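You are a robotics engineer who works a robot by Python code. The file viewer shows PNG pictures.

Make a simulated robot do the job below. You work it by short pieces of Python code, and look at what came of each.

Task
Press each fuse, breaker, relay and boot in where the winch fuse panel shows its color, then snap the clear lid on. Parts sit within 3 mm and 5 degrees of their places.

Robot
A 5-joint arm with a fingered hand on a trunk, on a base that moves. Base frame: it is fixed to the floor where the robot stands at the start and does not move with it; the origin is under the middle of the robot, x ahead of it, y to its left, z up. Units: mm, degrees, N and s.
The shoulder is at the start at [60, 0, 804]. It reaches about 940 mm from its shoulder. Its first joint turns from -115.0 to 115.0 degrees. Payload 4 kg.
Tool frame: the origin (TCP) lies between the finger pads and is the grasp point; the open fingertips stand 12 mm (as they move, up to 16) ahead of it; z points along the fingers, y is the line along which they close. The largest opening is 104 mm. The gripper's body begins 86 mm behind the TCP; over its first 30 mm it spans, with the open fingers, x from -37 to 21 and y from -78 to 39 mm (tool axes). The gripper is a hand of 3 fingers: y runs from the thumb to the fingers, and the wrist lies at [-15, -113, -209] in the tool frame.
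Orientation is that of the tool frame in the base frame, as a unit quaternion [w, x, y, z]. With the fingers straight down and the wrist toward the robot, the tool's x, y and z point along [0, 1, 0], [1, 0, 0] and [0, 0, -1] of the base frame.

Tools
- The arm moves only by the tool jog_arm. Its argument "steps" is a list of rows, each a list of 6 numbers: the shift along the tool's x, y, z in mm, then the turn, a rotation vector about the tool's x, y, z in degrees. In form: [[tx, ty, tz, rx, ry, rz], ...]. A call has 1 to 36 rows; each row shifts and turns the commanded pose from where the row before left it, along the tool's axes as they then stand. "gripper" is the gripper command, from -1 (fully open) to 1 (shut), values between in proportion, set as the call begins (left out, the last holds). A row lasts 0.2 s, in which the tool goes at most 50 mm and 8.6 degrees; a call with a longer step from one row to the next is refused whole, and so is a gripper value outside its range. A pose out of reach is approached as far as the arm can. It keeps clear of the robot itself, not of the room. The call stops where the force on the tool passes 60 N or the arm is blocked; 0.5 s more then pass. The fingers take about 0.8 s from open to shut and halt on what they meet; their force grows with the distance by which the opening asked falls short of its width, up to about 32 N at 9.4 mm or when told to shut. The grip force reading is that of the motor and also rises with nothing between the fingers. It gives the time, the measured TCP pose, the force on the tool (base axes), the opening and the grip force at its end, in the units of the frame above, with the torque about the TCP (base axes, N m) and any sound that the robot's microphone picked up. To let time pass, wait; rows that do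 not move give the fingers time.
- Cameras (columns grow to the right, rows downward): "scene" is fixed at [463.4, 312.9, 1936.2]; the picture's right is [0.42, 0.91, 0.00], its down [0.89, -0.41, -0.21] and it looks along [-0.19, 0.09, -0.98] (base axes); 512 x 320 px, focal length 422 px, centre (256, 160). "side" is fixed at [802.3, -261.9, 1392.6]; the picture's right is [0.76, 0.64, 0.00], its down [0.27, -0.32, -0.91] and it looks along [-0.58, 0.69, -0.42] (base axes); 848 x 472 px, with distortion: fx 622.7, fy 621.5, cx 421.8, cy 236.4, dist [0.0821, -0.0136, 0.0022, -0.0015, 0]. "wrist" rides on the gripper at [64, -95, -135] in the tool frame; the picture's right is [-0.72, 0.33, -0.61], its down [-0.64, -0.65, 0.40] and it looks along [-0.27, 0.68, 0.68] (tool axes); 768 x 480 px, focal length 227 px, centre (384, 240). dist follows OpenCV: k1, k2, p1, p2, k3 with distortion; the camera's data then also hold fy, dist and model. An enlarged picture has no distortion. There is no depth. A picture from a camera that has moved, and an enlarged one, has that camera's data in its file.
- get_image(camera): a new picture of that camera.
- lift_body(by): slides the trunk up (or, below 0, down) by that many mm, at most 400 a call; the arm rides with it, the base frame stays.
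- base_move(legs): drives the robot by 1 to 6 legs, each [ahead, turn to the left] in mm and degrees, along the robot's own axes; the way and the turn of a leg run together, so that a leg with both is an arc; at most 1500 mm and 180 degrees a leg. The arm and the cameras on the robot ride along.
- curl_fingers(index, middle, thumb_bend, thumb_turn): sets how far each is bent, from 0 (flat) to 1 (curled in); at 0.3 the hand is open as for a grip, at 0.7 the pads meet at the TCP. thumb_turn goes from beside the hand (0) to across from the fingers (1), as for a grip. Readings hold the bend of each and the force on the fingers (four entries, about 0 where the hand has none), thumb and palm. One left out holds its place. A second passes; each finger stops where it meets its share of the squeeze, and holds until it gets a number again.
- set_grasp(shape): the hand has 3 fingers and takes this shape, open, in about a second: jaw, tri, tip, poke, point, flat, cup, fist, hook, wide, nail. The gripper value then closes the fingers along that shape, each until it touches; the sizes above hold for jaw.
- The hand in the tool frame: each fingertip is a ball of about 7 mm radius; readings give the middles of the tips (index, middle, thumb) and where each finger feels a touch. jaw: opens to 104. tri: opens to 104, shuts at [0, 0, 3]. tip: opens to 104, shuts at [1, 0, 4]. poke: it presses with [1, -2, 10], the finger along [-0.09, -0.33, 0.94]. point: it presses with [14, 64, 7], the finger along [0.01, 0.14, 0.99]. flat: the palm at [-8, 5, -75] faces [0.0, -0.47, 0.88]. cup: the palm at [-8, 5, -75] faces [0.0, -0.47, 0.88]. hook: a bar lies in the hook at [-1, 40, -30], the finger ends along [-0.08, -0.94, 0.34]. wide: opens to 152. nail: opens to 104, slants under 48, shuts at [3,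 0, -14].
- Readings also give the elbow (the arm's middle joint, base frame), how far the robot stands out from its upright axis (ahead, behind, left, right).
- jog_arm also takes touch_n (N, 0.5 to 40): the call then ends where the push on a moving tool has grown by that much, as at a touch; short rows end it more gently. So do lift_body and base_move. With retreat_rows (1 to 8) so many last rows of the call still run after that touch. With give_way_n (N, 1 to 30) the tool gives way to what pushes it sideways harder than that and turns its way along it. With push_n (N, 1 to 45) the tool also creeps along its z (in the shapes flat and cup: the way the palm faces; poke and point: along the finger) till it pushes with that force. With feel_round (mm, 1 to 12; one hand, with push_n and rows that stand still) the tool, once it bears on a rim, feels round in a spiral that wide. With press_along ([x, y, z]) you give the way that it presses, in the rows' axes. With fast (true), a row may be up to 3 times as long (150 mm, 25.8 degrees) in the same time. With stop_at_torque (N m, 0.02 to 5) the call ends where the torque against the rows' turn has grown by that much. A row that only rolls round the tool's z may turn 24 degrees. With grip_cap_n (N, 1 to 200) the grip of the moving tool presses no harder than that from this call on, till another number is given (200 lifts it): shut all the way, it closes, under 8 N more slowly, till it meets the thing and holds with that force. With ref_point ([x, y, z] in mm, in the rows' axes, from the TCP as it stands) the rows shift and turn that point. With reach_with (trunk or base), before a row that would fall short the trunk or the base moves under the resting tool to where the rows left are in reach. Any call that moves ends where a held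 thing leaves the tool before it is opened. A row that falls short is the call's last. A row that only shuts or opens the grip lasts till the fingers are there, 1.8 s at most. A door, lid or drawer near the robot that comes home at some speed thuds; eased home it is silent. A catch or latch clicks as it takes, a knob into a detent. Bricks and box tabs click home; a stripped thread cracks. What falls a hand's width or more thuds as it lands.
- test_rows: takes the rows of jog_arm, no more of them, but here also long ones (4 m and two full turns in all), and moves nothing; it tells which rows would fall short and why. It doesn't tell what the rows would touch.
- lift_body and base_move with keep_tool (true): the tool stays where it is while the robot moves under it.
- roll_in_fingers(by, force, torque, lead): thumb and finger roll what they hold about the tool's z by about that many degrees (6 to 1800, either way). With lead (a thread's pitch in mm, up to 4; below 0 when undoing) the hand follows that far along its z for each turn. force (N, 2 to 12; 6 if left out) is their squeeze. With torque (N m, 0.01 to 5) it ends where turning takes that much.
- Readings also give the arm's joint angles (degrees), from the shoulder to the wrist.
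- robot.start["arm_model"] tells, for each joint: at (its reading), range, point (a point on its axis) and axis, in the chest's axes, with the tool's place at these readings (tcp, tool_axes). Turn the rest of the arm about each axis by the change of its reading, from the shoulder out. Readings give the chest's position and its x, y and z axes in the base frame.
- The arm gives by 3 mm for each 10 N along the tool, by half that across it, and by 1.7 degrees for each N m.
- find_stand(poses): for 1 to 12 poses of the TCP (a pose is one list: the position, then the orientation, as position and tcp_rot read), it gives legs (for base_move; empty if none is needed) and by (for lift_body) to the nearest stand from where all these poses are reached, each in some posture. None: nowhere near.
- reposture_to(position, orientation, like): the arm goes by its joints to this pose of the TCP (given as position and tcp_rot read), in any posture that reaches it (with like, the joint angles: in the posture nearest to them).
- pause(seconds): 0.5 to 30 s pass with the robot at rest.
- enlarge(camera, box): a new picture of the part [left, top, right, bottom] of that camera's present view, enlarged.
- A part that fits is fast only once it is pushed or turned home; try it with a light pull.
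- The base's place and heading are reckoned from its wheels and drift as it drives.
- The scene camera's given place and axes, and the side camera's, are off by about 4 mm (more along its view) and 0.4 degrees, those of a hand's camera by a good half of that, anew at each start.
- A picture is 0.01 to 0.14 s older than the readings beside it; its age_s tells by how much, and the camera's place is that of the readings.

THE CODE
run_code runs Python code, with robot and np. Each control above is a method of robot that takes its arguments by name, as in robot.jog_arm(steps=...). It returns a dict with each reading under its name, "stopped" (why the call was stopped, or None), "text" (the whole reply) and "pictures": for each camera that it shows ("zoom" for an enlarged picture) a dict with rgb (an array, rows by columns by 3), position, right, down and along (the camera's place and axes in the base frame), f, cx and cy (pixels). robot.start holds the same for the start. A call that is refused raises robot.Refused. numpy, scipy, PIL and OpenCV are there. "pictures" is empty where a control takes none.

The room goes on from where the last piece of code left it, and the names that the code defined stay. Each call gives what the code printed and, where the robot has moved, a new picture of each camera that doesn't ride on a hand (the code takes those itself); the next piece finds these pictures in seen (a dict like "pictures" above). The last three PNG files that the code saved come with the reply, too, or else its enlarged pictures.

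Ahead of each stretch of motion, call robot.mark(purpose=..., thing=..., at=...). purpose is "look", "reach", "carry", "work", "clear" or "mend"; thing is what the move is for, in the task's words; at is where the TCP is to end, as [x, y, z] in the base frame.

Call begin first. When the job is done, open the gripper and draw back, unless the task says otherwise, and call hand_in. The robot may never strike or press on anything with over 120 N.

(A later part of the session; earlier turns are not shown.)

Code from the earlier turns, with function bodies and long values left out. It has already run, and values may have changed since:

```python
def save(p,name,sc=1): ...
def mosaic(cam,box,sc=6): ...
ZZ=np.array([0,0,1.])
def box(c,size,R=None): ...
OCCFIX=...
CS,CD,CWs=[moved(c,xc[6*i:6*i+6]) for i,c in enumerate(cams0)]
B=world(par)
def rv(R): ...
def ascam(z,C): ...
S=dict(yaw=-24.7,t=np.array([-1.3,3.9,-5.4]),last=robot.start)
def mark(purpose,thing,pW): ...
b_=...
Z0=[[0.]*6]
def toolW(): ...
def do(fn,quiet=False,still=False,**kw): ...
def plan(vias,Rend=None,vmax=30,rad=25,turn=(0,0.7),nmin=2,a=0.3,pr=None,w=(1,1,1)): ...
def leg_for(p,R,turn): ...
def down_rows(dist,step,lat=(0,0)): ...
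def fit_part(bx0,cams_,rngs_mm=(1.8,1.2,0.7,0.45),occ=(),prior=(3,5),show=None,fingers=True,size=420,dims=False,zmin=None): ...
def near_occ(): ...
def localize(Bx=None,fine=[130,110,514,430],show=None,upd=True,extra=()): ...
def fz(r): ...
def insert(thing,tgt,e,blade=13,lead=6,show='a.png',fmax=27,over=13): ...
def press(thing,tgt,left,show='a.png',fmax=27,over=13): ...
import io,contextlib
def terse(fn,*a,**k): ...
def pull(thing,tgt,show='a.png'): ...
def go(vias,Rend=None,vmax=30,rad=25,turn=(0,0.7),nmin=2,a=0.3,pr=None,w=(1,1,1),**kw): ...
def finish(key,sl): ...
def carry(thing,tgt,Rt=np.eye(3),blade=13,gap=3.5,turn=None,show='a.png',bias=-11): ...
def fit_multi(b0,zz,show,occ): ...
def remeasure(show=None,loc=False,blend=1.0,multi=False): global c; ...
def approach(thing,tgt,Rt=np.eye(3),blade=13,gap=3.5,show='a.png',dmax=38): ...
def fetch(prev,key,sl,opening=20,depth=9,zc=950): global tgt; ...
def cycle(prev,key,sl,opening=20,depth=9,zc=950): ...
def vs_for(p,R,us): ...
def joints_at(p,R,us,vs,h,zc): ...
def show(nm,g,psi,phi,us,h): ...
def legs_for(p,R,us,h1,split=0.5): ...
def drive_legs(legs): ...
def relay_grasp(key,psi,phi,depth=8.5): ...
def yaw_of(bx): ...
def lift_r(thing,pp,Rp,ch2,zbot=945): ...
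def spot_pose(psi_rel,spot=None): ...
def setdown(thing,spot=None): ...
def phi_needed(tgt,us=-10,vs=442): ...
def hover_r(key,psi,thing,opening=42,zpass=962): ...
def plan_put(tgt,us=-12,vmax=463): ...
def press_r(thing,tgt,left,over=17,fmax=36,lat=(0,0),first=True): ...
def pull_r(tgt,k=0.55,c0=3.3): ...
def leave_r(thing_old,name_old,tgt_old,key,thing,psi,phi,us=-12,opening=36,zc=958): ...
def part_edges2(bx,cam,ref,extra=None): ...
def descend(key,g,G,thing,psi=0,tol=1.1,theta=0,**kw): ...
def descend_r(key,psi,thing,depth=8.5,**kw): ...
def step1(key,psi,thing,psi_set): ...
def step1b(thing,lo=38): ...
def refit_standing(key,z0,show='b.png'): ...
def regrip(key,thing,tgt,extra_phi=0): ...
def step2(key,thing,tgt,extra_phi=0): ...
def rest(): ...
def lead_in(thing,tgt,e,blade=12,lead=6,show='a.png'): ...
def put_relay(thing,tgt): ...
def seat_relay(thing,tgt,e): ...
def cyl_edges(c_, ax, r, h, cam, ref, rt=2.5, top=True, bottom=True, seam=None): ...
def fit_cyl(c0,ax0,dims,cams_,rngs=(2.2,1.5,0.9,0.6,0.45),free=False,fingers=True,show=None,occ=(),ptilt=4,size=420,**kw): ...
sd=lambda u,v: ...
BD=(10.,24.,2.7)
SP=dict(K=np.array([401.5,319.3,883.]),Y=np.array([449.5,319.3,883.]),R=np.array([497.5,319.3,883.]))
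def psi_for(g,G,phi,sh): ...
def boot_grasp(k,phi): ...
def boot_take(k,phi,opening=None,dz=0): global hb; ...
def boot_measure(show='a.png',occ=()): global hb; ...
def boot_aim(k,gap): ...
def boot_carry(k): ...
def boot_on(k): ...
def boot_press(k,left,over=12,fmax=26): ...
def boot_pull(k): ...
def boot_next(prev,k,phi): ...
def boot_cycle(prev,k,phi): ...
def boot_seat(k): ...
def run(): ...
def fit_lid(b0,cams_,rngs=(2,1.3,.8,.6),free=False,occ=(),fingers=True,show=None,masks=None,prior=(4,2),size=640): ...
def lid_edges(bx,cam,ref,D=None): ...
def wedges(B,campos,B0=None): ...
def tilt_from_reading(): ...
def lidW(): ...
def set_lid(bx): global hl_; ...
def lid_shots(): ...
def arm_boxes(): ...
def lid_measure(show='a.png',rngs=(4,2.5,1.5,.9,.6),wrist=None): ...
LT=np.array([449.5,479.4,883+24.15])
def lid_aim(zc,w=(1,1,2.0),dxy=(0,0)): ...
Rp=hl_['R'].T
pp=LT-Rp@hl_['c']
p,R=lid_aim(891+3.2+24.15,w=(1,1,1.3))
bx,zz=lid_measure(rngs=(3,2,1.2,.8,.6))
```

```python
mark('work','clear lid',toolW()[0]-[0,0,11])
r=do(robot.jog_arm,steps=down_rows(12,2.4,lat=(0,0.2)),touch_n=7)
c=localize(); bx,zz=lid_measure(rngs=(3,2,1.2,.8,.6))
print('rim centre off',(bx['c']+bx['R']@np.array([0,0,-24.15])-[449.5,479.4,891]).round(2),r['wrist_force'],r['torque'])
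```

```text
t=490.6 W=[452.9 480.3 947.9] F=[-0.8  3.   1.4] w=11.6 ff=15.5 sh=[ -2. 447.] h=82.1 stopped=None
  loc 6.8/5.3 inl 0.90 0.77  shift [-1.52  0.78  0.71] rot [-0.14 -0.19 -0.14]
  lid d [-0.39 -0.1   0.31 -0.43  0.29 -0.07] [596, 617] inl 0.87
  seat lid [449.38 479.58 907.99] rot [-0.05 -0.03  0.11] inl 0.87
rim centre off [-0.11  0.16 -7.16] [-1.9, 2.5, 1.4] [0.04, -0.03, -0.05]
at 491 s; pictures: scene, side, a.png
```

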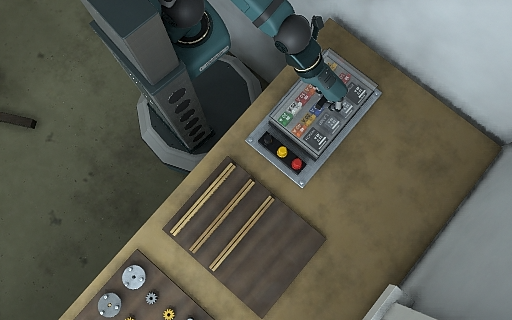

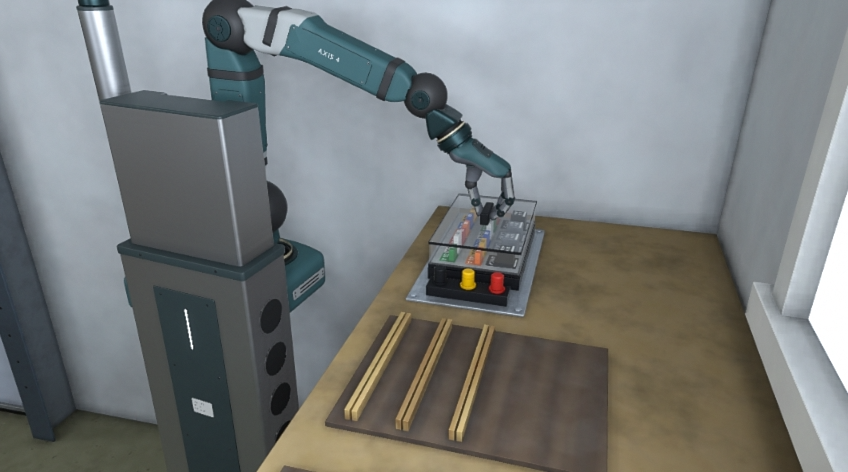

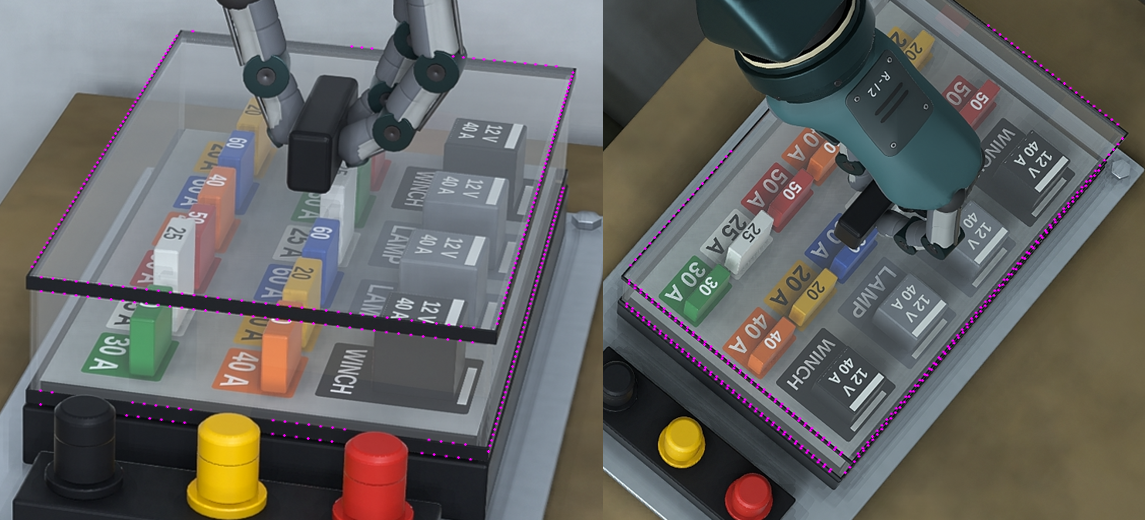

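```python
r=do(robot.jog_arm,steps=Z0+down_rows(17,2.5),touch_n=32,grip_cap_n=200)
hl_['c']=hl_['c']+[0,0,-1.5]
c=localize(); bx,zz=lid_measure(rngs=(3,2,1.2,.8,.6))
print('rim centre off',(bx['c']+bx['R']@np.array([0,0,-24.15])-[449.5,479.4,891]).round(2),r['wrist_force'],r['torque'],r['fingertips'])
```

```text
t=492.4 W=[450.6 479.6 946.1] F=[-3.7  2.1 29.4] w=9.8 ff=32.1 sh=[ -4. 449.] h=82.1 stopped=None | heard: snap
  loc 6.8/5.0 inl 0.88 0.75  shift [ 0.65  1.13 -0.37] rot [ 0.   -0.14  0.02]
  lid d [-0.22  0.85  0.24 -0.03  0.16  0.27] [594, 618] inl 0.86
  seat lid [449.16 480.01 906.85] rot [-0.06 -0.04  0.29] inl 0.86
rim centre off [-0.32  0.59 -8.3 ] [-4.2, 0.5, 29.4] [-0.01, 0.04, 0.0] [[6.4, 11.3, 3.1], [-10.0, 10.7, 3.1], [0.8, -13.0, 3.1]]
at 492 s; pictures: scene, side, a.png
```

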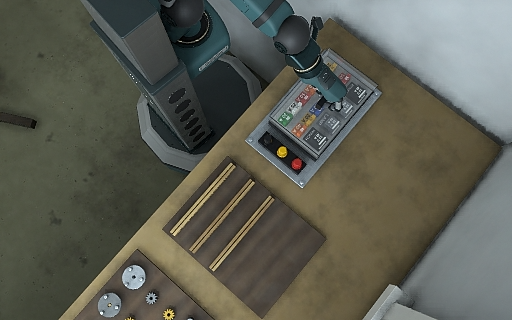

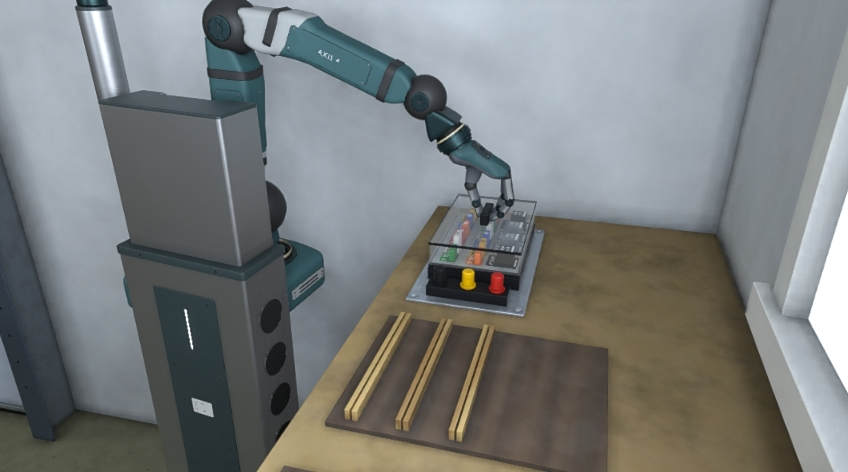

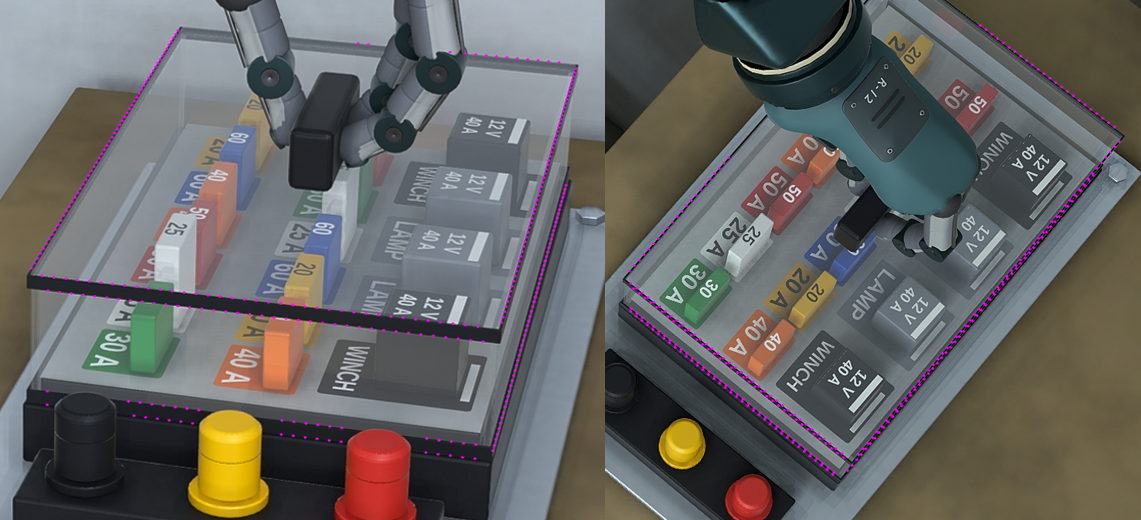

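```python
r=do(robot.jog_arm,steps=down_rows(-19.3,-4))
hl_['c']=hl_['c']+[0,0,1]
c=localize(); bx,zz=lid_measure(rngs=(3,2,1.2,.8,.6))
print('rim centre off',(bx['c']+bx['R']@np.array([0,0,-24.15])-[449.5,479.4,891]).round(2),r['wrist_force'])
```

```text
t=493.7 W=[450.7 481.7 948. ] F=[ 0.8 -0.2 -8.4] w=8.4 ff=31.8 sh=[ -3. 448.] h=82.1 stopped=None
  loc 6.9/5.1 inl 0.87 0.76  shift [ 0.18 -0.96 -0.17] rot [-0.11 -0.14  0.02]
  lid d [ 0.98 -0.05 -1.17  0.01 -0.89 -0.03] [594, 617] inl 0.86
  seat lid [449.15 480.02 906.85] rot [-0.06 -0.03  0.29] inl 0.86
rim centre off [-0.33  0.59 -8.3 ] [0.8, 0.1, -8.4]
at 494 s; pictures: scene, side, a.png
```

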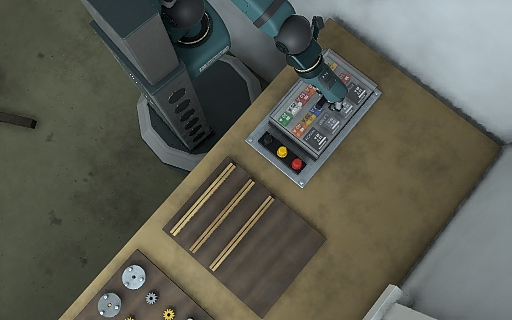

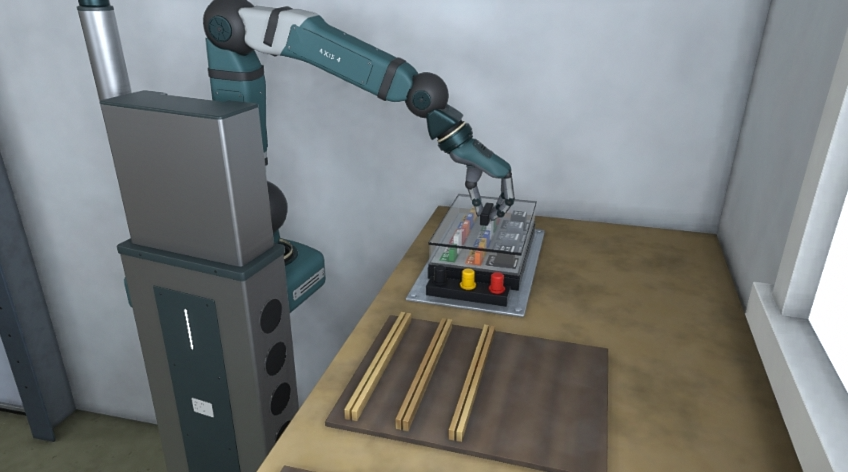

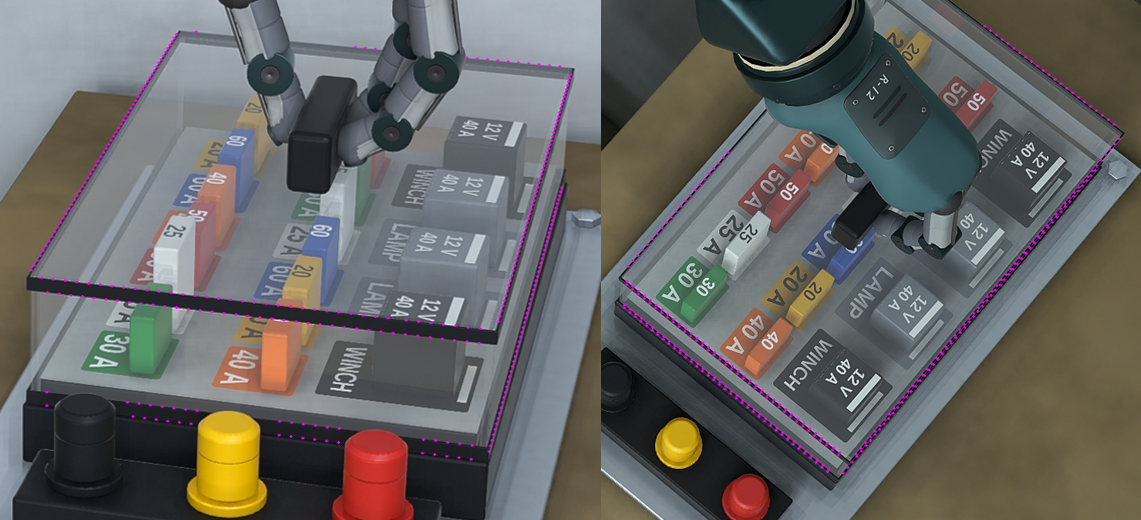

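```python
p0=toolW()[0]; end=np.array([372.,470,1130]); mark('clear','clear lid',end)
rows=Z0+plan([p0+[0,0,70],end],None,vmax=32,rad=45)
r=do(robot.jog_arm,steps=rows,gripper=-1)
MS3=ascam(mosaic('scene',[240,44,390,190]),CS); MD3=ascam(mosaic('side',[402,180,552,318]),CD)
save(MS3,'a.png',1.0); save(MD3,'b.png',1.1)
b_,_,inl=fit_lid(dict(c=LT.copy(),R=np.eye(3)),[MD3,MS3],fingers=False,occ=OCCFIX[-3:]); print('lid',(b_['c']-LT).round(1),rv(b_['R']).round(2))
for k in [k for k in B if k[0] in 'sr' and not k.startswith('rail')]:
    occ=[b_ for kk,b_ in B.items() if kk!=k and kk[0] in 'sr' and not kk.startswith('rail')]+OCCFIX[-3:]+[box([449.5,479.4,943],[18,60,25])]
    with contextlib.redirect_stdout(io.StringIO()): bx,inl=fit_part(B[k],[MD3,MS3],rngs_mm=(1.3,.9,.6,.45),fingers=False,occ=occ,prior=(1.5,3))
    print(k,(bx['c']-B[k]['c']).round(1),rv(bx['R']).round(1),round(inl,2))
for k in 'KYR':
    with contextlib.redirect_stdout(io.StringIO()): c_,ax,d,inl=fit_cyl(SP[k]+[0,0,12],ZZ,BD,[MD3,MS3],rngs=(1.2,.9,.6,.45),fingers=False)
    print('boot',k,(c_-SP[k]-[0,0,12]).round(1),np.degrees(ax[:2]).round(1),round(inl,2))
```

```text
Traceback (most recent call last):
  File "code99", line 3, in <module>
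    rows=Z0+plan([p0+[0,0,70],end],None,vmax=32,rad=45)
            ~~~~^^^^^^^^^^^^^^^^^^^^^^^^^^^^^^^^^^^^^^^
  File "code21", line 29, in plan
    assert e<0.5 and -17.9<q[1] and 2<q[2]<147 and abs(q[0])<111.5,('reach',q,e)
           ^^^^^^^^^^^^^^^^^^^^^^^^^^^^^^^^^^^^^^^^^^^^^^^^^^^^^^^
AssertionError: ('reach', array([ 80.9417103 , -19.04234327, 103.26266446,  59.30882611,
         2.81366947]), np.float64(6.900222615513485e-10))
at 494 s; pictures: none, as the robot has not moved
```

```python
p0=toolW()[0]; end=np.array([395.,474,1160]); mark('clear','clear lid',end)
rows=Z0+plan([p0+[0,0,80],end],None,vmax=34,rad=45)
r=do(robot.jog_arm,steps=rows,gripper=-1)
MS3=ascam(mosaic('scene',[240,44,390,190]),CS); MD3=ascam(mosaic('side',[402,180,552,318]),CD)
save(MS3,'a.png',1.0); save(MD3,'b.png',1.1)
b_,_,inl=fit_lid(dict(c=LT.copy(),R=np.eye(3)),[MD3,MS3],fingers=False,occ=OCCFIX[-3:]); print('lid',(b_['c']-LT).round(1),rv(b_['R']).round(2))
for k in [k for k in B if k[0] in 'sr' and not k.startswith('rail')]:
    occ=[b_ for kk,b_ in B.items() if kk!=k and kk[0] in 'sr' and not kk.startswith('rail')]+OCCFIX[-3:]+[box([449.5,479.4,943],[18,60,25])]
    with contextlib.redirect_stdout(io.StringIO()): bx,inl=fit_part(B[k],[MD3,MS3],rngs_mm=(1.3,.9,.6,.45),fingers=False,occ=occ,prior=(1.5,3))
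    print(k,(bx['c']-B[k]['c']).round(1),rv(bx['R']).round(1),round(inl,2))
for k in 'KYR':
    with contextlib.redirect_stdout(io.StringIO()): c_,ax,d,inl=fit_cyl(SP[k]+[0,0,12],ZZ,BD,[MD3,MS3],rngs=(1.2,.9,.6,.45),fingers=False)
    print('boot',k,(c_-SP[k]-[0,0,12]).round(1),np.degrees(ax[:2]).round(1),round(inl,2))
```

```text
t=502.1 W=[ 392.   471.4 1161. ] F=[ 0.3 -0.  -0.6] w=97.1 ff=0.0 sh=[ -3. 447.] h=82.1 stopped=None
  lid d [-0.36  0.62 -0.34 -0.06 -0.03  0.3 ] [640, 700] inl 0.90
lid [-0.4  0.6 -0.3] [-0.06 -0.03  0.3 ]
s0Y [ 0.2  0.1 -0. ] [0.8 0.3 0.1] 0.71
s1R [0.3 0.3 0.4] [-0.4  0.6  0.3] 0.78
s0B [0.2 0.5 0.5] [-0.6  0.6  0.3] 0.75
s1G [0.2 0.3 0.5] [-0.8  0.2  0.4] 0.81
s0O [0.2 0.1 0.3] [0.6 0.5 0.2] 0.76
s0R [0.2 0.  0.5] [-0.5  0.6  0.3] 0.79
s1B [ 0.3 -0.1  0.1] [ 0.9  0.9 -0. ] 0.81
s1Y [0.2 0.2 0.4] [0.2 0.2 0.1] 0.82
s0G [0.1 0.4 0.4] [-1.2  0.2  0.5] 0.81
s1O [0.  0.2 0.3] [-1.  -0.2  0.3] 0.75
s1W [ 0.1  1.3 -0.7] [1.  0.6 0.3] 0.88
s0W [0.  0.1 0.6] [-0.6 -0.4  0.3] 0.75
rKfar [ 0.4 -0.5  1.3] [-1.9 -0.1 -1.1] 0.86
rKnear [ 0.3 -0.3  0.8] [-0.1 -0.3 -0.4] 0.84
rG2 [0.2 0.5 0.5] [ 1.6 -0.1 -0.5] 0.84
rG1 [ 0.2 -0.2  1.1] [-0.2 -0.2 -1. ] 0.87
boot K [-0.2  0.3  0.2] [-0.1  1.4] 0.71
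boot Y [0.  0.2 0.2] [-0.2  0.7] 0.77
boot R [0.1 0.2 0.4] [-0.4  0.5] 0.86
at 503 s; pictures: scene, side, a.png, b.png
```

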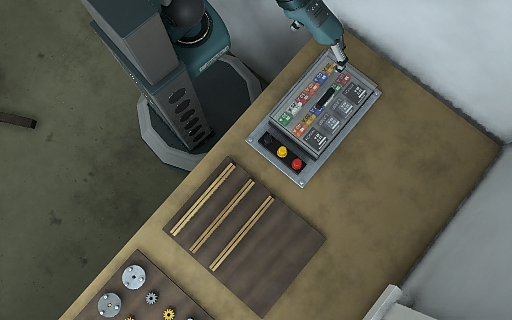

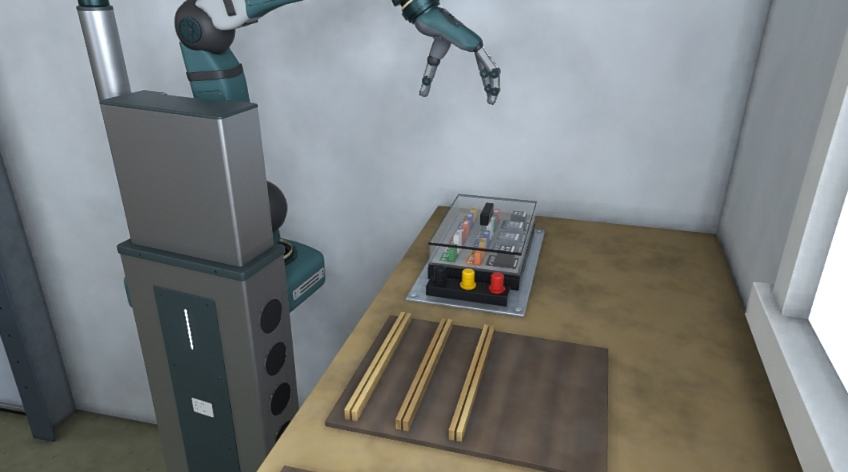

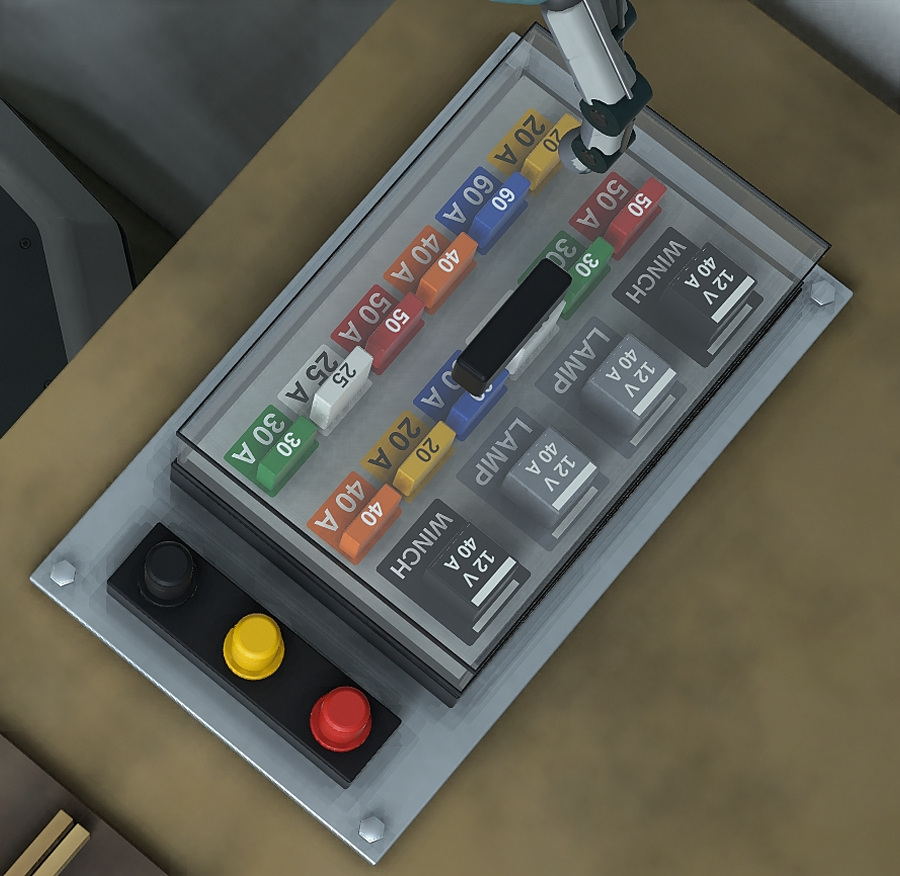

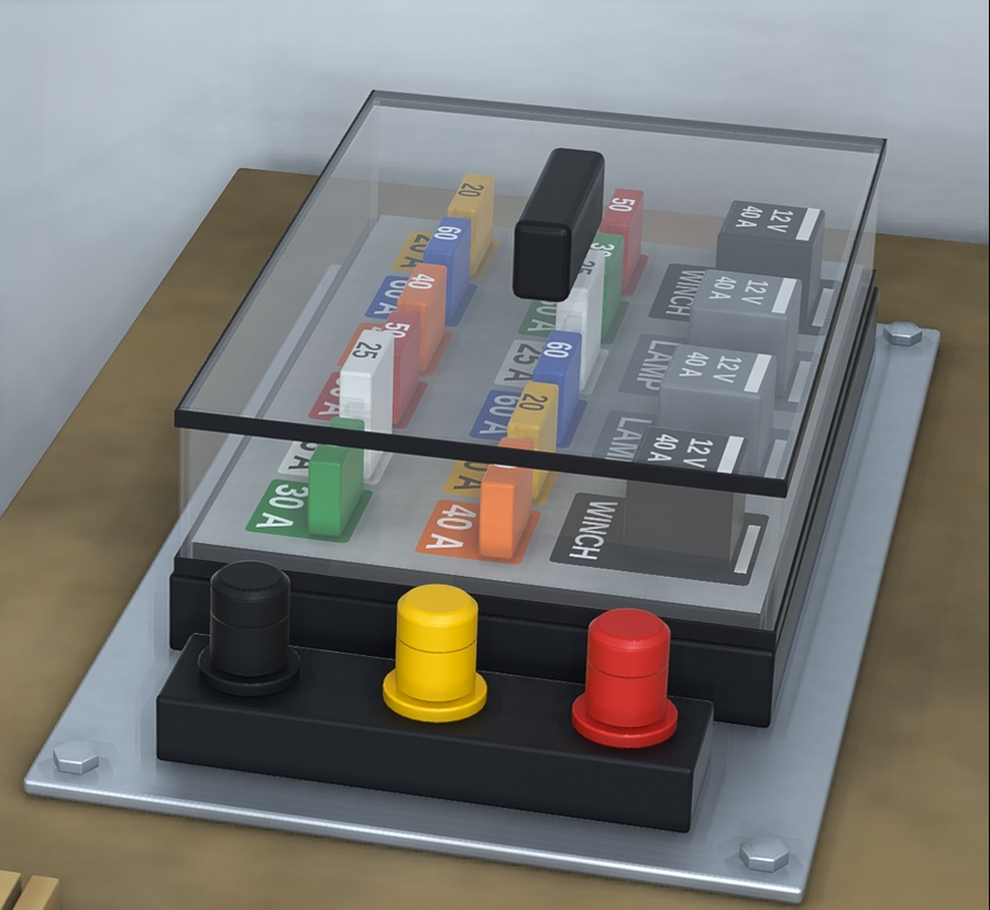

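Request:
hand_in()

```text
Handed in.
```

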